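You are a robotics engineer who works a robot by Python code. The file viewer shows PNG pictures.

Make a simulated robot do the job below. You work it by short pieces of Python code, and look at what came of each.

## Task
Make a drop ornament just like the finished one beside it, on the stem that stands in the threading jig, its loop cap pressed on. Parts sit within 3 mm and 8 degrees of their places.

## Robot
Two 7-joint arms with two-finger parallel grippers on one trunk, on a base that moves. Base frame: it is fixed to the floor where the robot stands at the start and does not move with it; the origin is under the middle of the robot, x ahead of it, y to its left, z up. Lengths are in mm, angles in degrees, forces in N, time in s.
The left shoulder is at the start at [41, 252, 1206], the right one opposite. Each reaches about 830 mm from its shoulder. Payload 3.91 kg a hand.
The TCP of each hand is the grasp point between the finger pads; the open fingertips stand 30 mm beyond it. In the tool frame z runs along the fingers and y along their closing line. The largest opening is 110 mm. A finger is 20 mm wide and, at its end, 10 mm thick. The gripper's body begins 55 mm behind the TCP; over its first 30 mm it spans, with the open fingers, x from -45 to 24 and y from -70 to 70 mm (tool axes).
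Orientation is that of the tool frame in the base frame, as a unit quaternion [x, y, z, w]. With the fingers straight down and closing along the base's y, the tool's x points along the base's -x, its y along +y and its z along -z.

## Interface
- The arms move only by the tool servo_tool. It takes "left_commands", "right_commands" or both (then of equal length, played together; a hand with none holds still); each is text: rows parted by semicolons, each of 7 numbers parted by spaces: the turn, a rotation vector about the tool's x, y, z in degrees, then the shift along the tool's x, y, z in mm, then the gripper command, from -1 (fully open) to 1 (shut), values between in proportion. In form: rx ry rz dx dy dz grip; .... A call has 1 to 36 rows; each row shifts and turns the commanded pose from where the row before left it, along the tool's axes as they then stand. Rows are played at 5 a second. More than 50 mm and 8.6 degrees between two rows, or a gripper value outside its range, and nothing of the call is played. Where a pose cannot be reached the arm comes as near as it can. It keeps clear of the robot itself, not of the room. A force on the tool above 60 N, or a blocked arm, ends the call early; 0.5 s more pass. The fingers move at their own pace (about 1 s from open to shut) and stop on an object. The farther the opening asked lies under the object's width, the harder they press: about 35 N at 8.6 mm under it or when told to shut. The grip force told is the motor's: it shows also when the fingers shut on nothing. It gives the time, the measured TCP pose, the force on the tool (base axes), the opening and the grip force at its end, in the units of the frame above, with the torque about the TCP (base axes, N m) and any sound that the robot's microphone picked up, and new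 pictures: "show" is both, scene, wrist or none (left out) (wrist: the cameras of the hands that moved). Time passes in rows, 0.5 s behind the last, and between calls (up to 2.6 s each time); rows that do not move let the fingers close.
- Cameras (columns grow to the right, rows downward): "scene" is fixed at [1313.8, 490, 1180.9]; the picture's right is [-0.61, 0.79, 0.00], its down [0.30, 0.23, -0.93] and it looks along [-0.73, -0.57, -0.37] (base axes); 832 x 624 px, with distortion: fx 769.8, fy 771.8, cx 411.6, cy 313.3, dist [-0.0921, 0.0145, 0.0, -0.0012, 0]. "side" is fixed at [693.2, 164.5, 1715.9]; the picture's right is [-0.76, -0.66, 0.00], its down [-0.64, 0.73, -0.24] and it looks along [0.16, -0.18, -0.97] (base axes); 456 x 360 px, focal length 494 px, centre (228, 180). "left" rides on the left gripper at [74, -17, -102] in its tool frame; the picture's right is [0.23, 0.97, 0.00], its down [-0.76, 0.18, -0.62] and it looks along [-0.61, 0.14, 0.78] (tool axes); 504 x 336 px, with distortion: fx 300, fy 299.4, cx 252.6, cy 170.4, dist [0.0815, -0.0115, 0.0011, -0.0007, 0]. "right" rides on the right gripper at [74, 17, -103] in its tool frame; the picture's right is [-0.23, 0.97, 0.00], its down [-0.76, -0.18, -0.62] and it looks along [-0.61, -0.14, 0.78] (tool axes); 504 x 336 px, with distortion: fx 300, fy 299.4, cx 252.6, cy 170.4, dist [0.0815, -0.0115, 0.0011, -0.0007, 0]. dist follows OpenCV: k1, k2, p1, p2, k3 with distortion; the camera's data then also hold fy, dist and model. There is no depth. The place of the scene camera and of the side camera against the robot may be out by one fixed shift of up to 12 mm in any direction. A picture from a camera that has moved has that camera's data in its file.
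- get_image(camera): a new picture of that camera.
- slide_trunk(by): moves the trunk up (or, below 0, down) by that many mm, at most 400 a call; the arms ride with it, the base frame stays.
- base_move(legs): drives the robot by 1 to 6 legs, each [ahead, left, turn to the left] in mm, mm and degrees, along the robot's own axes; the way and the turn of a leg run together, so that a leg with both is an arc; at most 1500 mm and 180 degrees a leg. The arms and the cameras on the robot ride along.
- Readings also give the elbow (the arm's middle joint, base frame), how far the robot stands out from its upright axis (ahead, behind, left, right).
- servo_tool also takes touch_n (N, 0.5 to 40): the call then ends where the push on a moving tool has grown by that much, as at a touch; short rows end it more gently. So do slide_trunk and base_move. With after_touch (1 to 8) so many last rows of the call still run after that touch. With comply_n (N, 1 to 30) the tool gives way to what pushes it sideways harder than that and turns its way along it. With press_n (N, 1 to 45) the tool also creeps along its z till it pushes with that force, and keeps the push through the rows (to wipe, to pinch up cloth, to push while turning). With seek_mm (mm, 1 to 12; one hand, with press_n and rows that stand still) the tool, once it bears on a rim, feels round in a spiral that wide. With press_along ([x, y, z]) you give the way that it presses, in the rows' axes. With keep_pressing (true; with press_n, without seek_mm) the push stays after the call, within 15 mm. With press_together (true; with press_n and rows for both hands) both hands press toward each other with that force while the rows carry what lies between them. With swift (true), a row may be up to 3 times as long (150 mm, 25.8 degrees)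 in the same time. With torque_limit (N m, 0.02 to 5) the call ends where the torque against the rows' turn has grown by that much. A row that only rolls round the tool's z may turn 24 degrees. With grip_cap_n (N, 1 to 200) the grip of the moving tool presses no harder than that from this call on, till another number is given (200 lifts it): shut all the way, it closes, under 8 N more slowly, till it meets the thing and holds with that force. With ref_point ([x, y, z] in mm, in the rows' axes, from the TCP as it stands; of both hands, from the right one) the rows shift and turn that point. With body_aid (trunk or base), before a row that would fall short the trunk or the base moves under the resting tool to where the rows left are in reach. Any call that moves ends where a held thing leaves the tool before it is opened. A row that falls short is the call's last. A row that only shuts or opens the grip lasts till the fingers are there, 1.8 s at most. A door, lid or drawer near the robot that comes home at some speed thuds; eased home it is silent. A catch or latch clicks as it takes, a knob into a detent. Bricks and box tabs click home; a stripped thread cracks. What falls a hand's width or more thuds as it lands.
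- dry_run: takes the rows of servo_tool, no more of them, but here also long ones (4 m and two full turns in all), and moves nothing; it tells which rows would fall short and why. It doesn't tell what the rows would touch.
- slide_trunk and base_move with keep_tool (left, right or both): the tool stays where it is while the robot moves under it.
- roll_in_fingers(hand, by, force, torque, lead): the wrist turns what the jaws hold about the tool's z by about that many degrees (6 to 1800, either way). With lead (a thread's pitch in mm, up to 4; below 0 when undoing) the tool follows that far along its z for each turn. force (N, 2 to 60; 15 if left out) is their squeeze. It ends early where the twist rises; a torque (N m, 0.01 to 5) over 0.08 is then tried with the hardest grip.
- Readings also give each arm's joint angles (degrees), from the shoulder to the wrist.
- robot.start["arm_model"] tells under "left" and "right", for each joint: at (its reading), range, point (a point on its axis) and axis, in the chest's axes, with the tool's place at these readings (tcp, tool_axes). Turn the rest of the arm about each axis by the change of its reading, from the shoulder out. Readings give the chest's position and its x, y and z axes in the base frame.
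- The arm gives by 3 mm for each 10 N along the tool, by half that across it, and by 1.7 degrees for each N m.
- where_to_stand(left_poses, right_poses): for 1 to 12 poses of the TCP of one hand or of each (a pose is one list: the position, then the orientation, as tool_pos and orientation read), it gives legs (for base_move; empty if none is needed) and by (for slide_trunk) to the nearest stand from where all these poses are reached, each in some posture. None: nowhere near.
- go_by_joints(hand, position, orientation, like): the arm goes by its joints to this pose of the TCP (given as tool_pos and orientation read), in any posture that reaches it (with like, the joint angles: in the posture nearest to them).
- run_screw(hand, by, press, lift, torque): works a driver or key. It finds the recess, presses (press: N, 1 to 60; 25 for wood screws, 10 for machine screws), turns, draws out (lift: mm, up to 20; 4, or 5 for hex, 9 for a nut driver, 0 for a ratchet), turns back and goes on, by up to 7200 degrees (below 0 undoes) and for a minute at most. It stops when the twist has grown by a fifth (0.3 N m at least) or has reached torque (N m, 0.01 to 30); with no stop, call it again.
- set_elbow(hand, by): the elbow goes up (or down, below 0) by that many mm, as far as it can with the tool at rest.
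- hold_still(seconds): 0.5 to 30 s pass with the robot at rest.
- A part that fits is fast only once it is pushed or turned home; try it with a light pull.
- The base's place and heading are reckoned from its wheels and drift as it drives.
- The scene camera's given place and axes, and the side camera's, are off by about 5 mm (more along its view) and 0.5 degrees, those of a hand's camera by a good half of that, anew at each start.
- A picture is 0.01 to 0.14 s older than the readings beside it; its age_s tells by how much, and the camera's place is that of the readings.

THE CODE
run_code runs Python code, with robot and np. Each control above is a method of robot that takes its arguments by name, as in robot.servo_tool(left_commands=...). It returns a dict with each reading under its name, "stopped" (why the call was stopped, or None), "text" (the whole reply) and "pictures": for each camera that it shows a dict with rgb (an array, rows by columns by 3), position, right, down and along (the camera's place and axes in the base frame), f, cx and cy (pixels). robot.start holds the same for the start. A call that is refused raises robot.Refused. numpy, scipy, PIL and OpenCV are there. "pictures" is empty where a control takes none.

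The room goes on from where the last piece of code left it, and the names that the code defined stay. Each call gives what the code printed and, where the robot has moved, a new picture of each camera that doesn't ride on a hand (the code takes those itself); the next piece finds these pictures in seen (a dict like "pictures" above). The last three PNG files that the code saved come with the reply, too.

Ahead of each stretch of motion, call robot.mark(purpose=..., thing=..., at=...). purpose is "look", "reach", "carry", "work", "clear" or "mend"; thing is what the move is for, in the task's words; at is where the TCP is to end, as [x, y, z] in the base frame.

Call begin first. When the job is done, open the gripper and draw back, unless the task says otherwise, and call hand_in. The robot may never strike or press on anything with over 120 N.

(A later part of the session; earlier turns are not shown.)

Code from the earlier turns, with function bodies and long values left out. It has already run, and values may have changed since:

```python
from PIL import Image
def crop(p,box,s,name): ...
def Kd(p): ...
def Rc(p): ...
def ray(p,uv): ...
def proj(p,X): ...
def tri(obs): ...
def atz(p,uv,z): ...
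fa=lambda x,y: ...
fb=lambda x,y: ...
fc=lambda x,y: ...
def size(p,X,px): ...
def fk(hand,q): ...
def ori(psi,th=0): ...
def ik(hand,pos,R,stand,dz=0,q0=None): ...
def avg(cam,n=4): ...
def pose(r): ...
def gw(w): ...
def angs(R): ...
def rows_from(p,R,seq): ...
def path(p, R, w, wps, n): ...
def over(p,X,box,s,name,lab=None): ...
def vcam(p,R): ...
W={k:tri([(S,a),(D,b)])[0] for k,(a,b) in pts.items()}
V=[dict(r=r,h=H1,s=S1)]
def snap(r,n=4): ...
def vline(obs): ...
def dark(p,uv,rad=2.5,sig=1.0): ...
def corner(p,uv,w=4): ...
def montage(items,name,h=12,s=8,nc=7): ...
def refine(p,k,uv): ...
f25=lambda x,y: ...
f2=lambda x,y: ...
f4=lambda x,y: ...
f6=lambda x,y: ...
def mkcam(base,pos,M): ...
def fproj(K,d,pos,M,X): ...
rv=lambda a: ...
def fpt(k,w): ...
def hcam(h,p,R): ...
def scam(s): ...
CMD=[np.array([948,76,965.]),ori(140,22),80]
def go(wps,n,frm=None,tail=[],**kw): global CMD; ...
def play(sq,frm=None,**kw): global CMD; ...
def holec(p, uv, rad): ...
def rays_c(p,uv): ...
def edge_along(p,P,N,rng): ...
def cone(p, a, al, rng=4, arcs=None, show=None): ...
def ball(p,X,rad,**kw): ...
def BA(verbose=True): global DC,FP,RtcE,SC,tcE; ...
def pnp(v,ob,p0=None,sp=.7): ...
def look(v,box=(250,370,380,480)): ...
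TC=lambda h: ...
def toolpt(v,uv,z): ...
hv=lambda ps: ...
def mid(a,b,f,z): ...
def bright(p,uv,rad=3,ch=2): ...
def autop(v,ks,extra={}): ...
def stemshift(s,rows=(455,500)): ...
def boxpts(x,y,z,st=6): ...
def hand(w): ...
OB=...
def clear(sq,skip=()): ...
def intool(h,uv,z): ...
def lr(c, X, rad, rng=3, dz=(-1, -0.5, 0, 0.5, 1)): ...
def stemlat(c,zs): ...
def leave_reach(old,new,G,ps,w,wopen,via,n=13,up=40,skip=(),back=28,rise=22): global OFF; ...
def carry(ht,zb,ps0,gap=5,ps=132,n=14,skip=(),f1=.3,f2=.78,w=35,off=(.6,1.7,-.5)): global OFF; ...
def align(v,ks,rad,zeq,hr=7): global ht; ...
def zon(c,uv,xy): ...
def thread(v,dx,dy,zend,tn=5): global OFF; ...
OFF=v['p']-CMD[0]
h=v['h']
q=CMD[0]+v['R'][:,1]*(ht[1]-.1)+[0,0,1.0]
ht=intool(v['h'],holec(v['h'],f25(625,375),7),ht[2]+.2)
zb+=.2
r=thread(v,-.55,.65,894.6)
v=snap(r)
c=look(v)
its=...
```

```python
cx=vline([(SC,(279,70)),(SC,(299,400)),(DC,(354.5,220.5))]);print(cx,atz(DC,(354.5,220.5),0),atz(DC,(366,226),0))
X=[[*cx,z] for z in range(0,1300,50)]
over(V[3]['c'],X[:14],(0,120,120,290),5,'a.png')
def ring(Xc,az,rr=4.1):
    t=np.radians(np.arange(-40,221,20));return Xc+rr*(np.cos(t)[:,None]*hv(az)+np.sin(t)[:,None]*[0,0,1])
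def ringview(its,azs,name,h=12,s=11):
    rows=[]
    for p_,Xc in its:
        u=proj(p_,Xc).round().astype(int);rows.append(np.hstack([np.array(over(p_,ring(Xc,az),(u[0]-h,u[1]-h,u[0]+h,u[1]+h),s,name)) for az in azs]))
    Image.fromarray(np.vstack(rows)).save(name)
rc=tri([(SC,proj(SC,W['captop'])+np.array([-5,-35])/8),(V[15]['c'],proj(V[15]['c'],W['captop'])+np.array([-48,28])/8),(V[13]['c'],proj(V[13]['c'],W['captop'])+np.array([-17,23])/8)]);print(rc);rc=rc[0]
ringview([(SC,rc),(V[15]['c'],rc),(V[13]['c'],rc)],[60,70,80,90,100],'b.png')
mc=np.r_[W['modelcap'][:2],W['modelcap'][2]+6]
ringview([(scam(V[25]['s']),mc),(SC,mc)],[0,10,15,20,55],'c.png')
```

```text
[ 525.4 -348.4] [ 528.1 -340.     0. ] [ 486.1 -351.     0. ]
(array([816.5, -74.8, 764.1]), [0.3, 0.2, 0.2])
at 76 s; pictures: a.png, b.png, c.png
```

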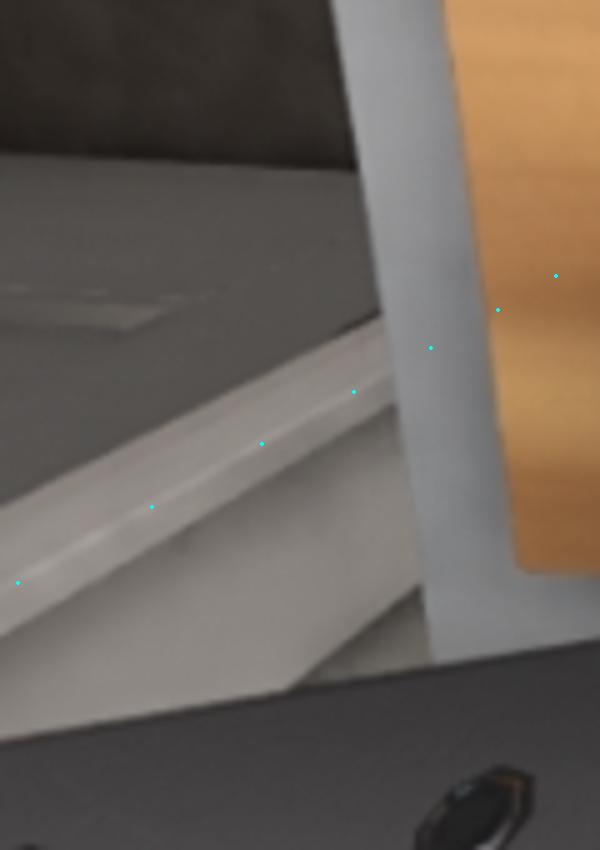

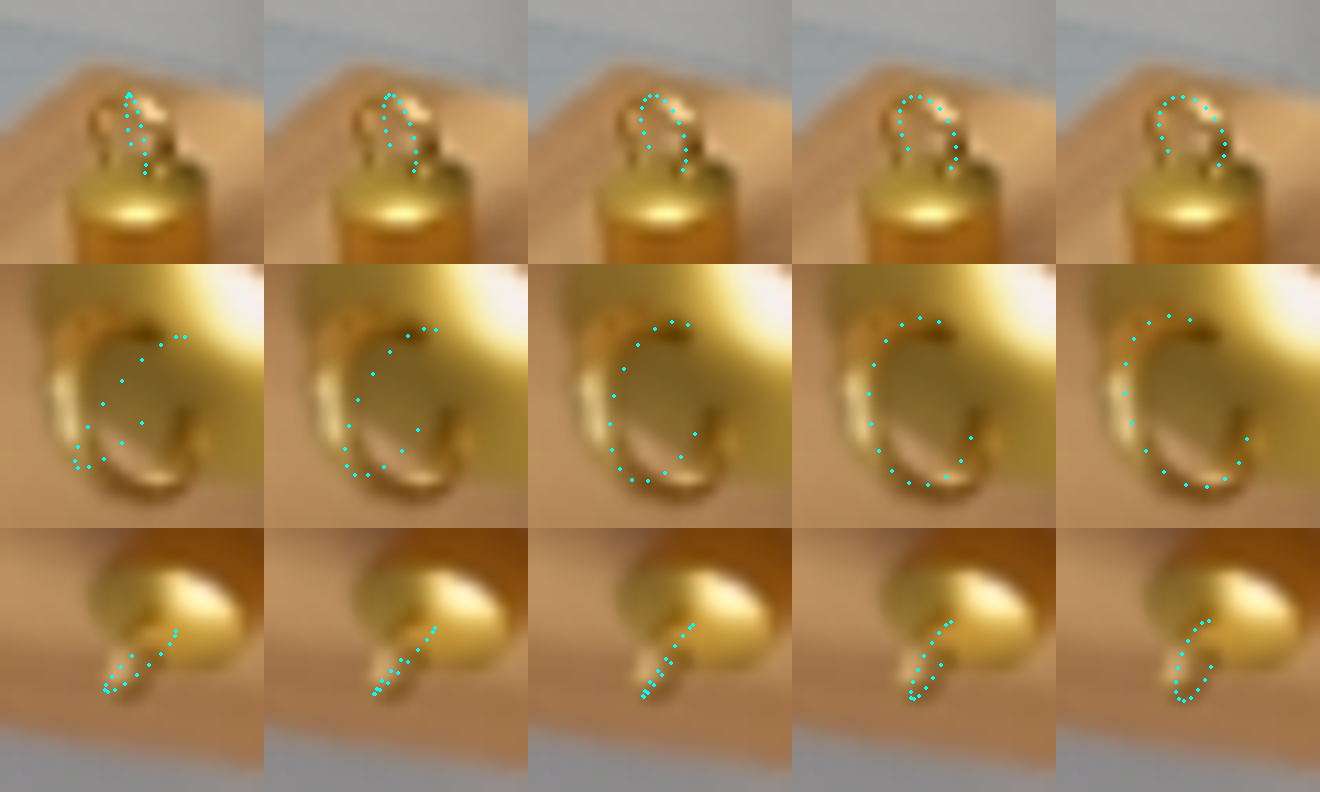

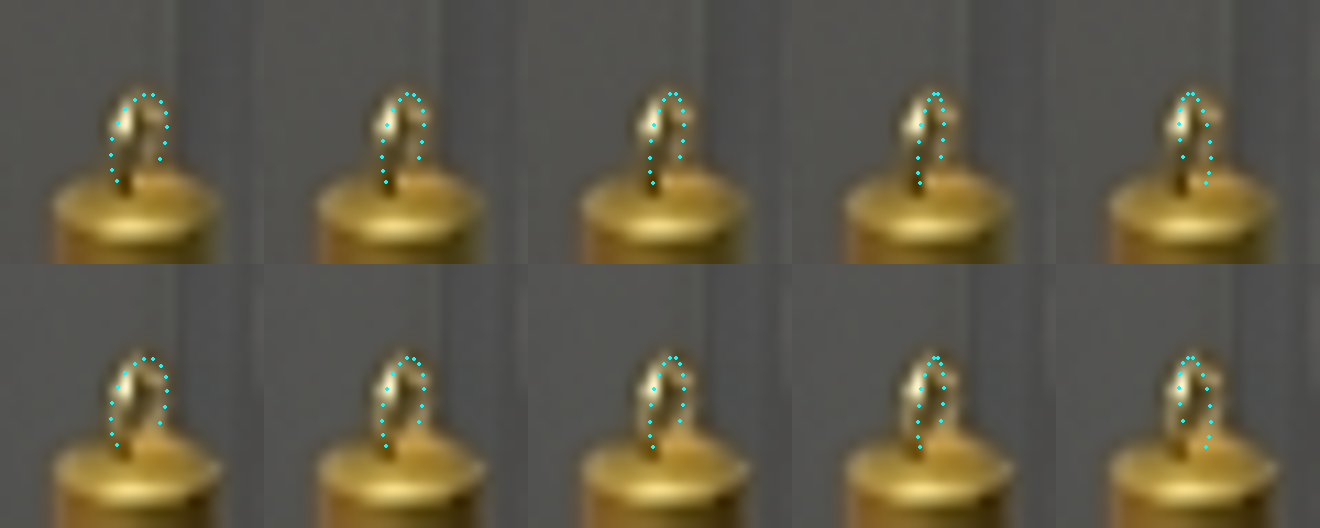

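```python
OB['green']=(929.2,148.5,15.5,887)
G=np.r_[816.4,-75.0,778.3]
r=leave_reach('green dome bead','loop cap',G,132,28,44,[(np.array([905,20,885.]),132,0,36),(np.array([826,-66,835.]),132,0,28)],n=14,up=30,back=27,rise=20)
v=snap(r);c=look(v);crop(v['s'],(140,290,480,600),3,'b.png')
```

```text
clear {'stem': 19.0, 'white': 10.8, 'green': 5.5, 'blue': 13.7, 'cap': 7.0}
cmd [929.1 147.  894.6] elbow [780.9, -121.5, 1070.4] T [-0.01, -0.01, -0.02] []
cmd [815.1 -75.9 808.5] elbow [620.8, -293.0, 1098.4] T [-0.01, -0.04, -0.03] []
V 30 t 80.7 pos [817.4 -76.8 810. ] ang [131.84, -0.42, 0.19] w 29.5 gf 0.1 F [0.1, -0.1, 0.0] stop None tc [73.46, 16.99, -103.58] [483.5, 254.8, 1211.7] [460.1, 253.3, 0.3]
at 81 s; pictures: scene, side, a.png, b.png
```

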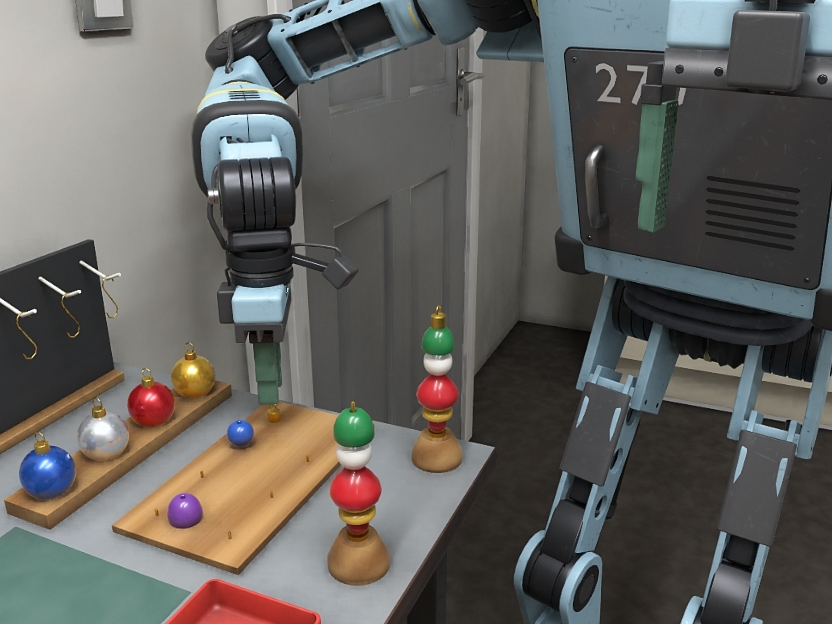

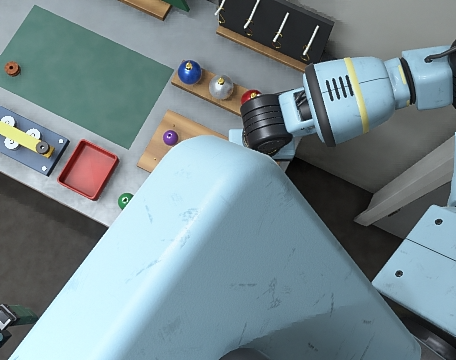

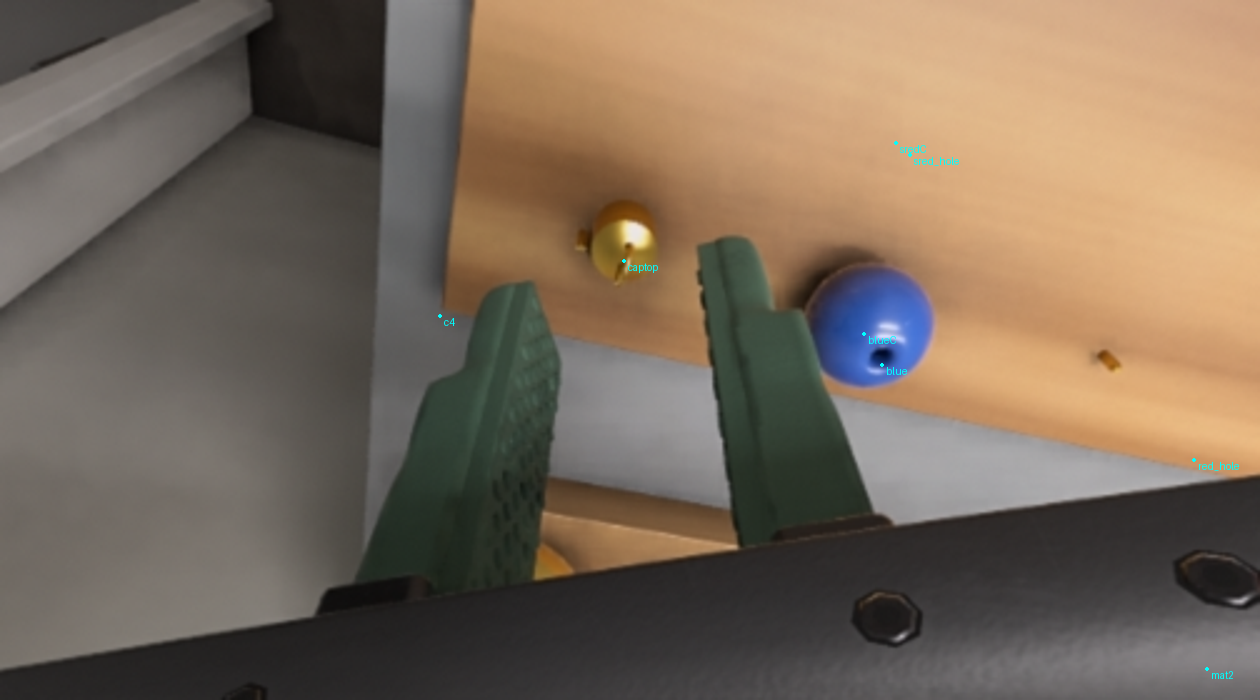

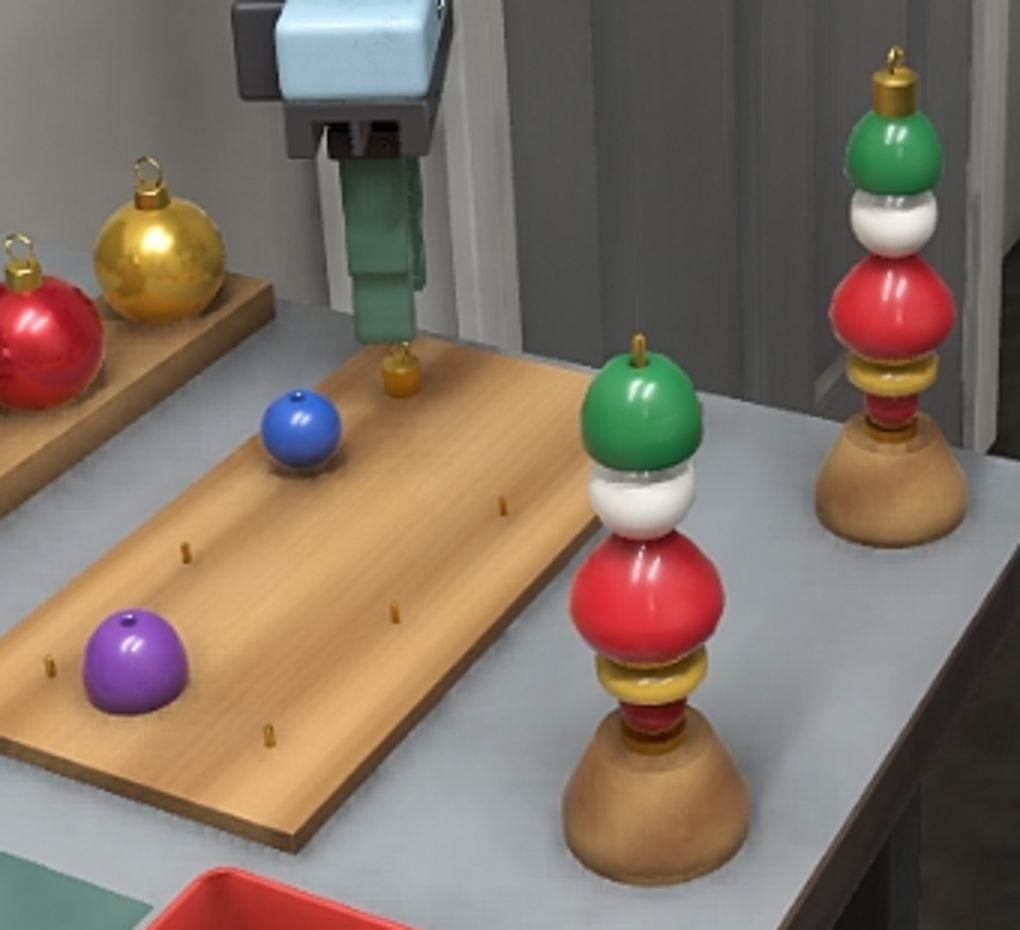

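```python
h=v['h']
v['o']={'blue':holec(h,f25(882,357),5.5),'blueC':ball(c,W['blueC']+2*hv(125),13.3,arcs=[(220,480)])[0],'c4':corner(h,f25(442,312),3)}
pnp(v,v['o'],None,.7);c=v['c'];OFF=v['p']-CMD[0];print(OFF)
pin=atz(c,f25(580,248),753.5);dd=pin-[816.4,-75,0];print(pin,np.hypot(*dd[:2]),np.degrees(np.arctan2(dd[1],dd[0]))%360)
def circ(X,rad,R=np.eye(3),n=24):
    t=np.linspace(0,2*np.pi,n,endpoint=False);return X+rad*np.c_[np.cos(t),np.sin(t),0*t]@R.T
CP_=np.array([816.4,-75.0])
M=np.vstack([circ(np.r_[CP_,746.5],7),circ(np.r_[CP_,757.5],7),ring(np.r_[CP_,764.1],104.7)])
over(c,M,(220,70,280,125),16,'a.png');over(SC,M,(255,395,295,430),22,'b.png')
G=np.r_[CP_,778.6]
sq=path(CMD[0],CMD[1],28,[(G-OFF+[0,0,13],205,0,29),(G-OFF,222,0,29)],17)
clear(sq);print(robot.dry_run(right_commands=rows_from(CMD[0],CMD[1],sq))['text'],r['right_joint angles'])
```

```text
pnp [816.78, -76.31, 809.74] [-0.62, 0.49, -0.26, 0.0, 0.02, 0.01] {'blue': [0.1, 0.1], 'blueC': [-0.0, -0.0], 'c4': [-0.1, 0.0]}
[ 1.7 -0.4  1.2]
[808.3 -81.3 753.5] 10.308812681736416 218.0093379689725
clear {'blue': 20.4, 'cap': 6.1, 'b1': 19.9}
every row is in reach [64.2, 67.2, -76.6, 117.8, 61.2, -73.4, 101.2]
at 81 s; pictures: scene, side, a.png, b.png
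```

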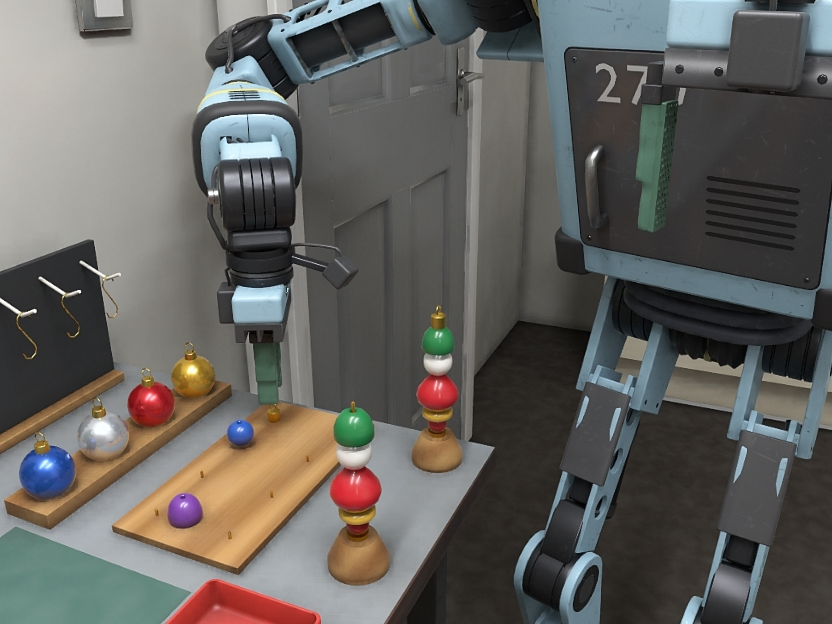

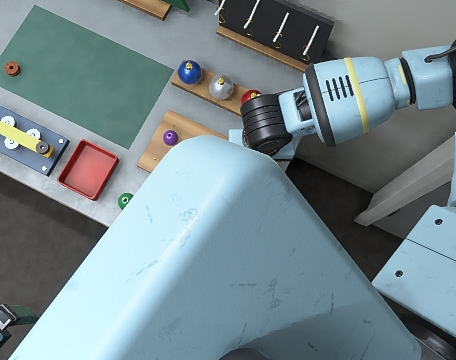

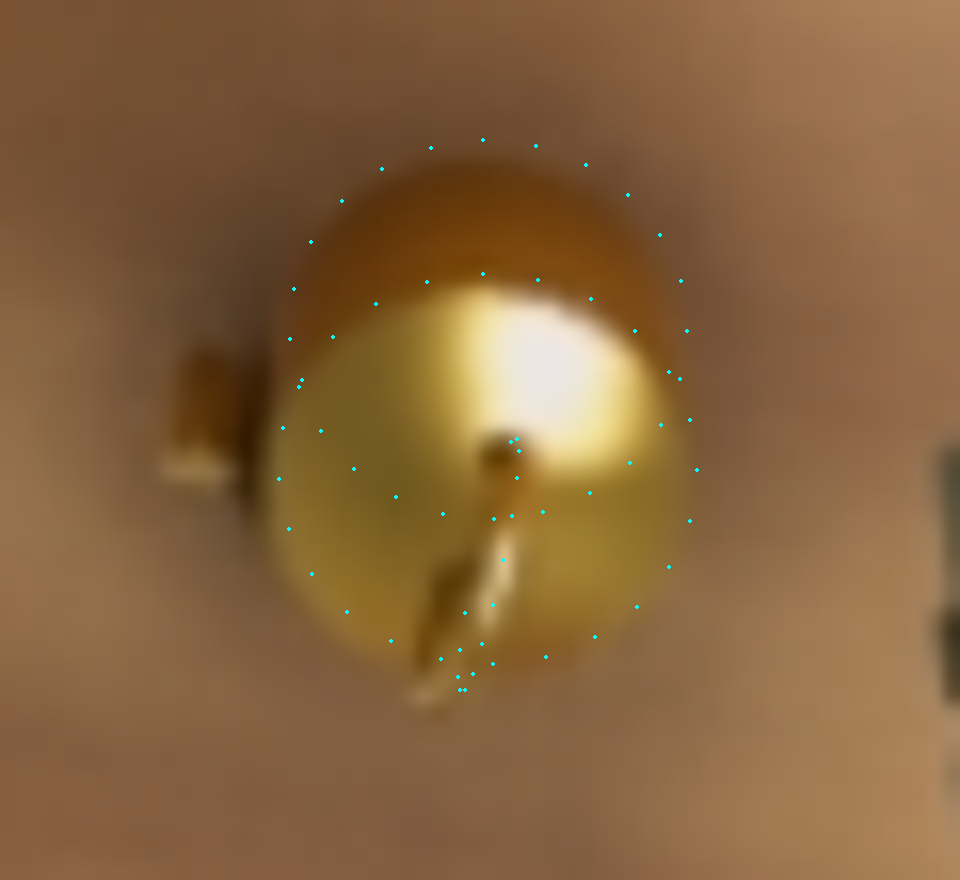

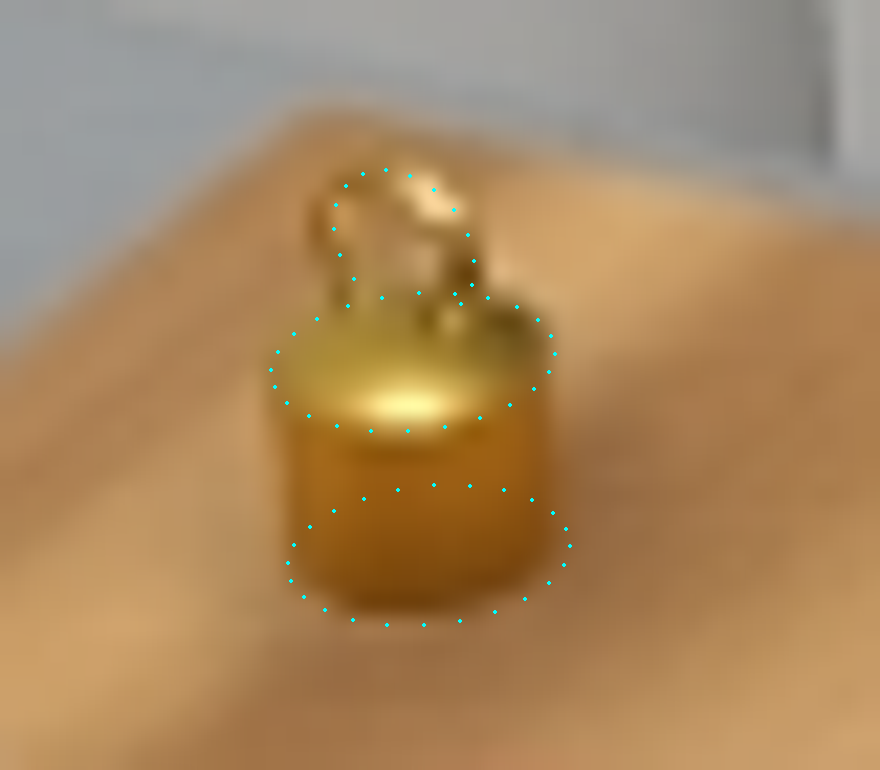

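```python
CP_=np.array([816.3,-75.4]);G=np.r_[CP_,778.8];OFF=np.array([1.4,.3,.6])
robot.mark(purpose='reach',thing='loop cap',at=G.tolist())
sq=path(CMD[0],CMD[1],28,[(G-OFF+[0,0,13],207,0,28),(G-OFF,222,0,28)],18)
r=play(sq);v=snap(r);c=look(v,(215,340,345,470))
```

```text
cmd [814.9 -75.7 778.2] elbow [632.3, -284.0, 1101.8] T [-0.01, 0.04, 0.01] []
V 31 t 84.8 pos [814.5 -76.4 778.3] ang [221.84, 0.11, 0.04] w 29.5 gf 0.0 F [-0.2, -0.4, -0.3] stop None tc [72.65, 18.09, -104.55] [483.4, 254.9, 1212.1] [460.1, 253.3, 0.3]
at 85 s; pictures: scene, side, a.png, b.png
```

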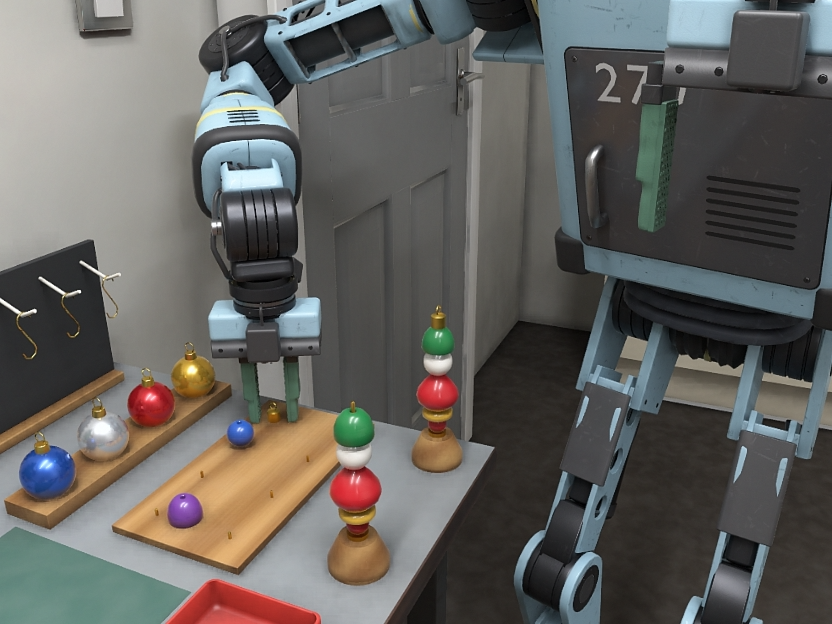

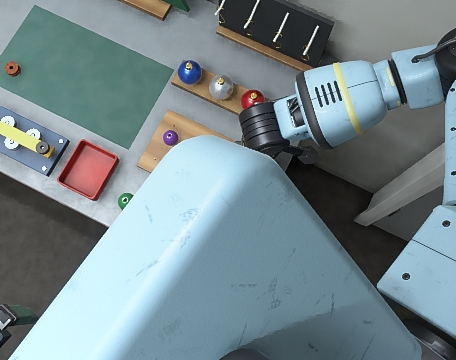

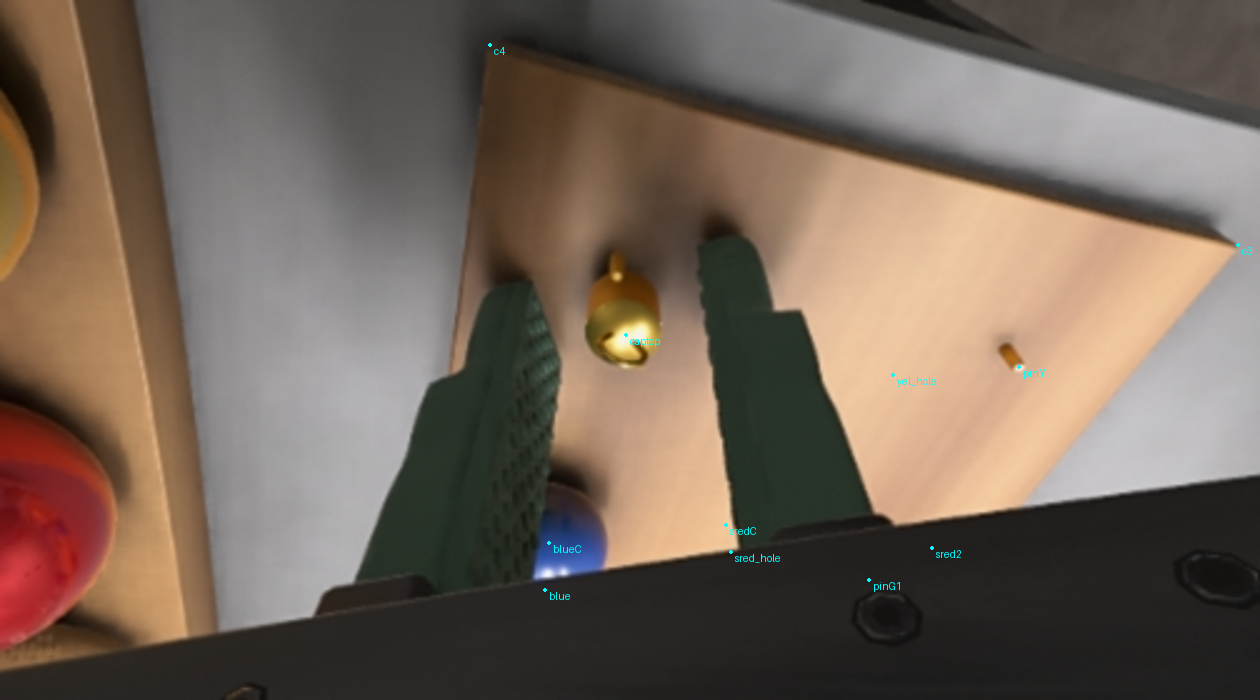

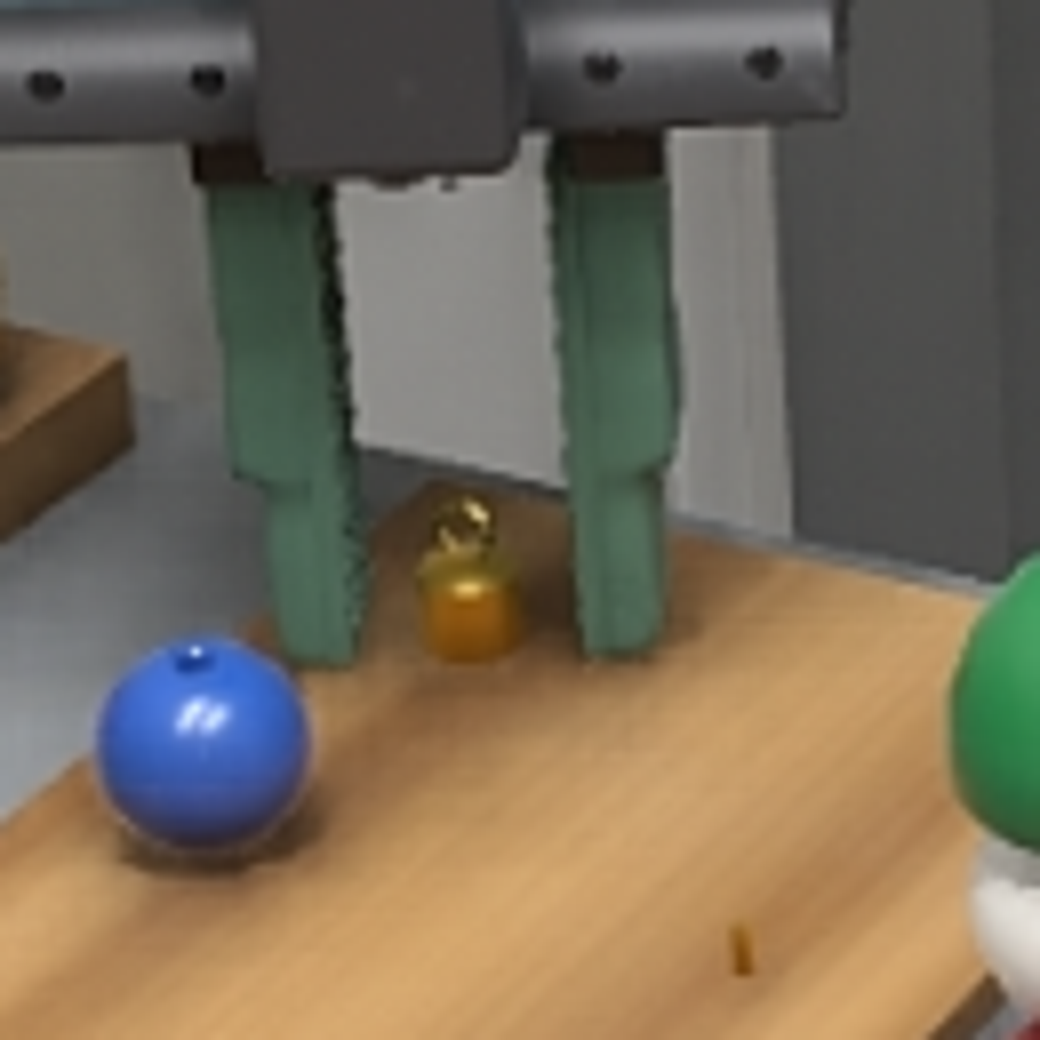

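```python
h=v['h'];v['o']={'c4':corner(h,f25(490,44),3),'c3':corner(h,f25(1238,246),3),'pinY':np.array(f25(1019,368)),'blueC':ball(c,W['blueC'],13.3,arcs=[(280,380)])[0]}
pnp(v,v['o'],CMD[0]+OFF,.8);vg=v
ct=v['R'].T@(np.r_[CP_,747]-v['p']);print(ct.round(2).tolist())
r=play([(CMD[0],CMD[1],gw(20)),(CMD[0],CMD[1],1)],grip_cap_n=200);v=snap(r)
def capm(ct,az=-27.3):
    t=np.radians(np.arange(-40,221,20));a=np.radians(az)
    return np.vstack([circ(ct,7)[np.r_[0:7,18:24]],circ(ct-[0,0,10.7],7),ct-[0,0,17.1]+4.1*(np.cos(t)[:,None]*[np.sin(a),np.cos(a),0]-np.sin(t)[:,None]*[0,0,1])])
ims=[np.array(over(TC(u['h']),capm(ct),(225,98,275,153),13,'a.png')) for u in(vg,v)];Image.fromarray(np.hstack(ims)).save('a.png')
crop(v['s'],(240,380,310,440),12,'b.png')
```

```text
pnp [816.31, -74.49, 777.6] [0.01, 0.91, -1.2, -0.03, -0.01, 0.18] {'c4': [-2.1, -0.3], 'c3': [-0.1, -0.2], 'pinY': [-0.7, 0.8], 'blueC': [0.3, 0.0]}
[0.55, -0.67, 30.61]
cmd [814.9 -75.7 778.2] elbow [632.3, -284.0, 1101.8] T [0.0, 0.01, -0.01] []
V 32 t 85.7 pos [814.3 -76.5 778.2] ang [221.84, 0.11, 0.04] w 13.2 gf 35.3 F [-0.8, -0.5, -0.2] stop None tc [72.57, 18.03, -104.55] [483.3, 254.8, 1212.1] [460.1, 253.3, 0.3]
at 86 s; pictures: scene, side, a.png, b.png
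```

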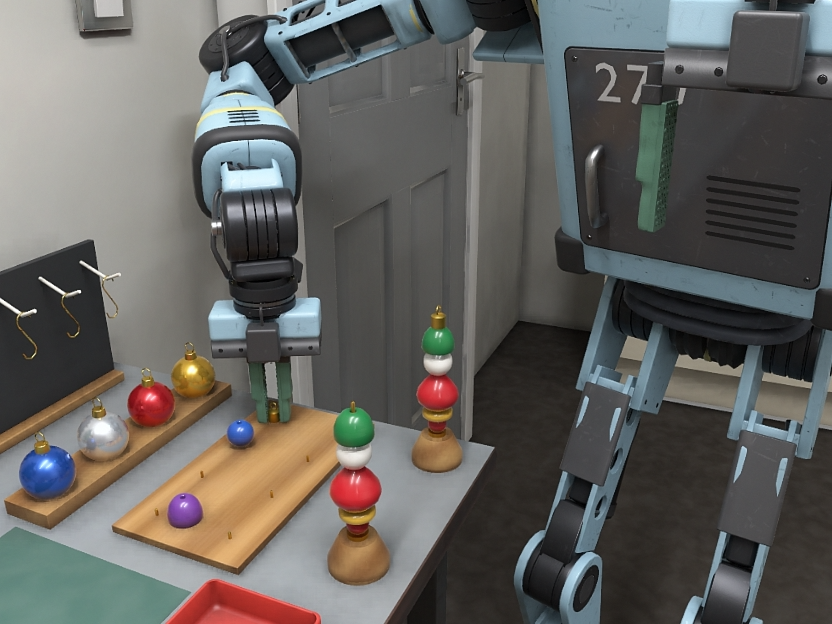

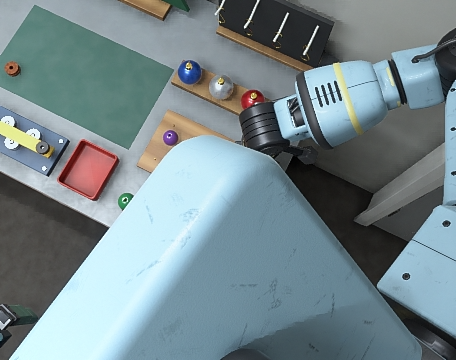

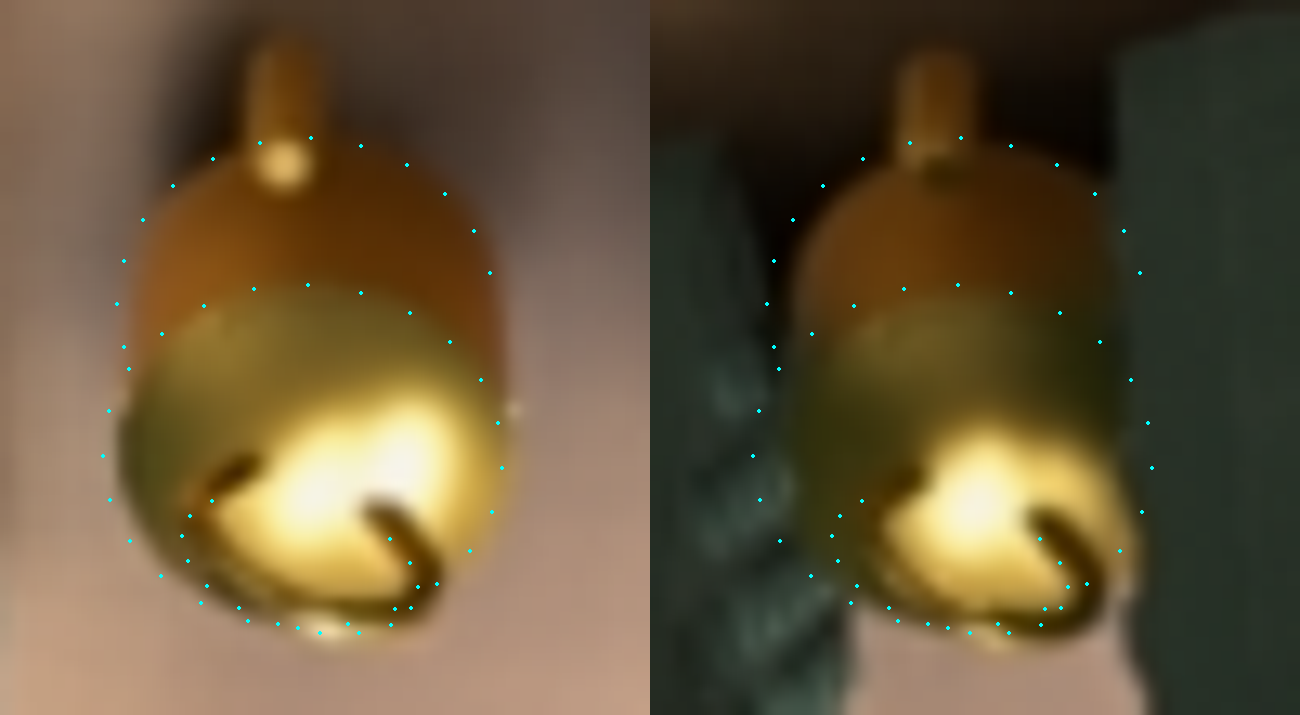

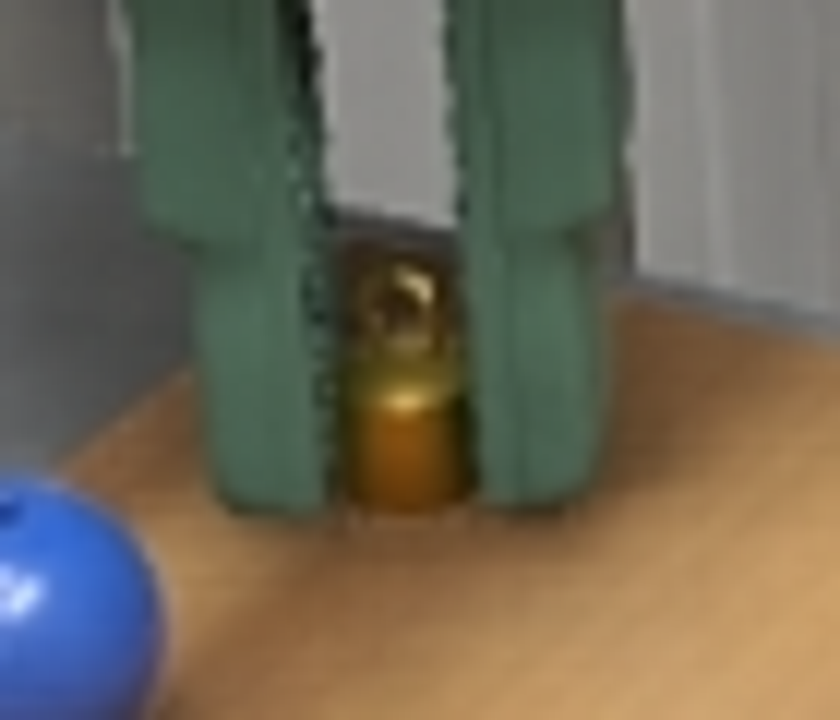

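```python
ct=np.array([-.3,.15,31.3]);ht=ct-[0,0,12];zb=ct[2]
robot.mark(purpose='carry',thing='loop cap',at=[929,148.6,924])
OFF=np.array([0.,2.0,-.3]);b=W['stemtip']+[0,0,17]-ori(132)@ct-OFF;a=CMD[0]
sq=path(a,CMD[1],0,[(a+[0,0,35],220,0,0),(mid(a,b,.3,b[2]-45),185,0,0),(mid(a,b,.8,b[2]+10),143,0,0),(b,132,0,0)],18)
assert clear([(q,Q,gw(14)) for q,Q,g in sq],['cap'])>5
r=play(sq);v=snap(r);autop(v,['blue','blueC','purple','c1','c3','c4'])
def capshow(v):
    c=v['c'];Xb=v['p']+v['R']@ct;e=v['R'].T@(W['stemtip']-Xb);print('err tool',e.round(2).tolist())
    over(c,np.vstack([capm(ct)@v['R'].T+v['p'],W['stemtip'],W['stemtip']-[0,0,7]]),(210,55,290,160),10,'a.png')
    Fg=np.array([[x,16.6,z] for x in(-9.6,9.6) for z in(12,18,24,30)])
    over(scam(v['s']),np.vstack([Fg@v['R'].T+v['p'],W['stemtip'],Xb]),(315,345,395,455),10,'b.png');return e
e=capshow(v);crop(v['h'],(0,0,504,280),2.5,'c.png')
```

```text
clear {'stem': 18.6, 'green': 24.2, 'blue': 27.5, 'b1': 25.9}
Traceback (most recent call last):
  File "code48", line 7, in <module>
    r=play(sq);v=snap(r);autop(v,['blue','blueC','purple','c1','c3','c4'])
  File "code11", line 11, in play
    r=robot.servo_tool(right_commands=rows_from(p,R,sq),**kw)
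Refused: row 7 steps farther than a row can; nothing moved
at 86 s; pictures: scene, side
```

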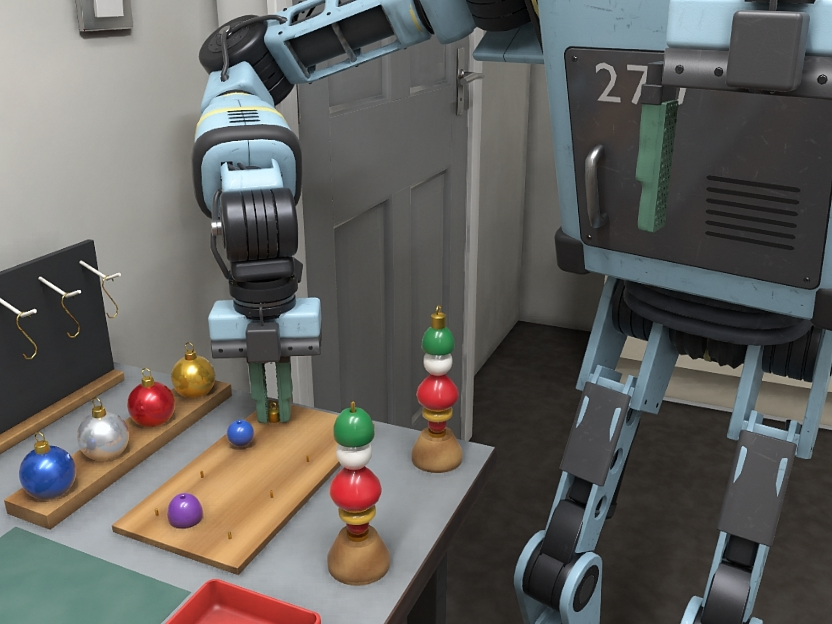

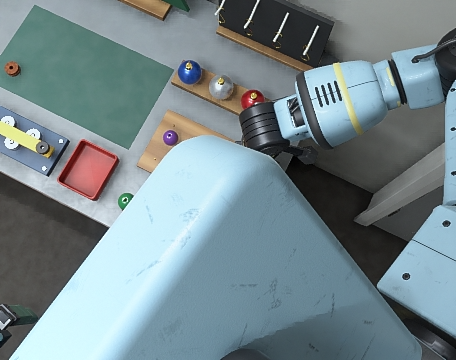

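```python
sq=path(a,CMD[1],0,[(a+[0,0,35],219,0,0),(mid(a,b,.3,b[2]-45),187,0,0),(mid(a,b,.8,b[2]+10),145,0,0),(b,132,0,0)],20)
assert clear([(q,Q,gw(14)) for q,Q,g in sq],['cap'])>5
r=play(sq);v=snap(r);autop(v,['blue','blueC','purple','c1','c3','c4'])
def capshow(v):
    c=v['c'];Xb=v['p']+v['R']@ct;e=v['R'].T@(W['stemtip']-Xb);print('err tool',e.round(2).tolist())
    over(c,np.vstack([capm(ct)@v['R'].T+v['p'],W['stemtip'],W['stemtip']-[0,0,7]]),(210,55,290,160),10,'a.png')
    Fg=np.array([[x,13,z] for x in(-9.6,9.6) for z in(12,18,24,30)])
    over(scam(v['s']),np.vstack([Fg@v['R'].T+v['p'],W['stemtip'],Xb]),(315,345,395,455),10,'b.png');return e
e=capshow(v);crop(v['h'],(0,0,504,280),2.5,'c.png')
```

```text
clear {'stem': 18.6, 'green': 24.2, 'blue': 27.4, 'b1': 24.9}
cmd [928.9 146.6 941.2] elbow [788.6, -124.4, 1094.9] T [-0.02, -0.03, -0.02] []
V 33 t 90.1 pos [931.7 147.8 941.1] ang [132.2, -0.05, -0.1] w 13.2 gf 35.4 F [0.3, -0.1, -0.9] stop None tc [74.76, 16.12, -104.09] [482.1, 255.7, 1213.2] [460.1, 253.3, 0.3]
pnp [930.12, 149.79, 940.68] [1.27, 1.2, -0.24, 0.08, -0.0, 0.02] {'blue': [-0.4, 0.1], 'blueC': [0.1, -0.2], 'purple': [1.3, 2.2], 'c1': [-0.4, -0.2], 'c3': [-0.4, 0.6], 'c4': [-0.2, 0.0]}
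pnp [930.14, 149.78, 940.66] [1.29, 1.19, -0.26, 0.08, -0.0, 0.02] {'blue': [-0.3, 0.1], 'blueC': [0.1, -0.2], 'purple': [1.4, 2.3], 'c1': [-0.4, -0.2], 'c3': [-0.3, 0.6], 'c4': [-0.2, 0.0]}
err tool [-0.02, -1.72, 16.74]
at 90 s; pictures: scene, side, a.png, b.png, c.png
```

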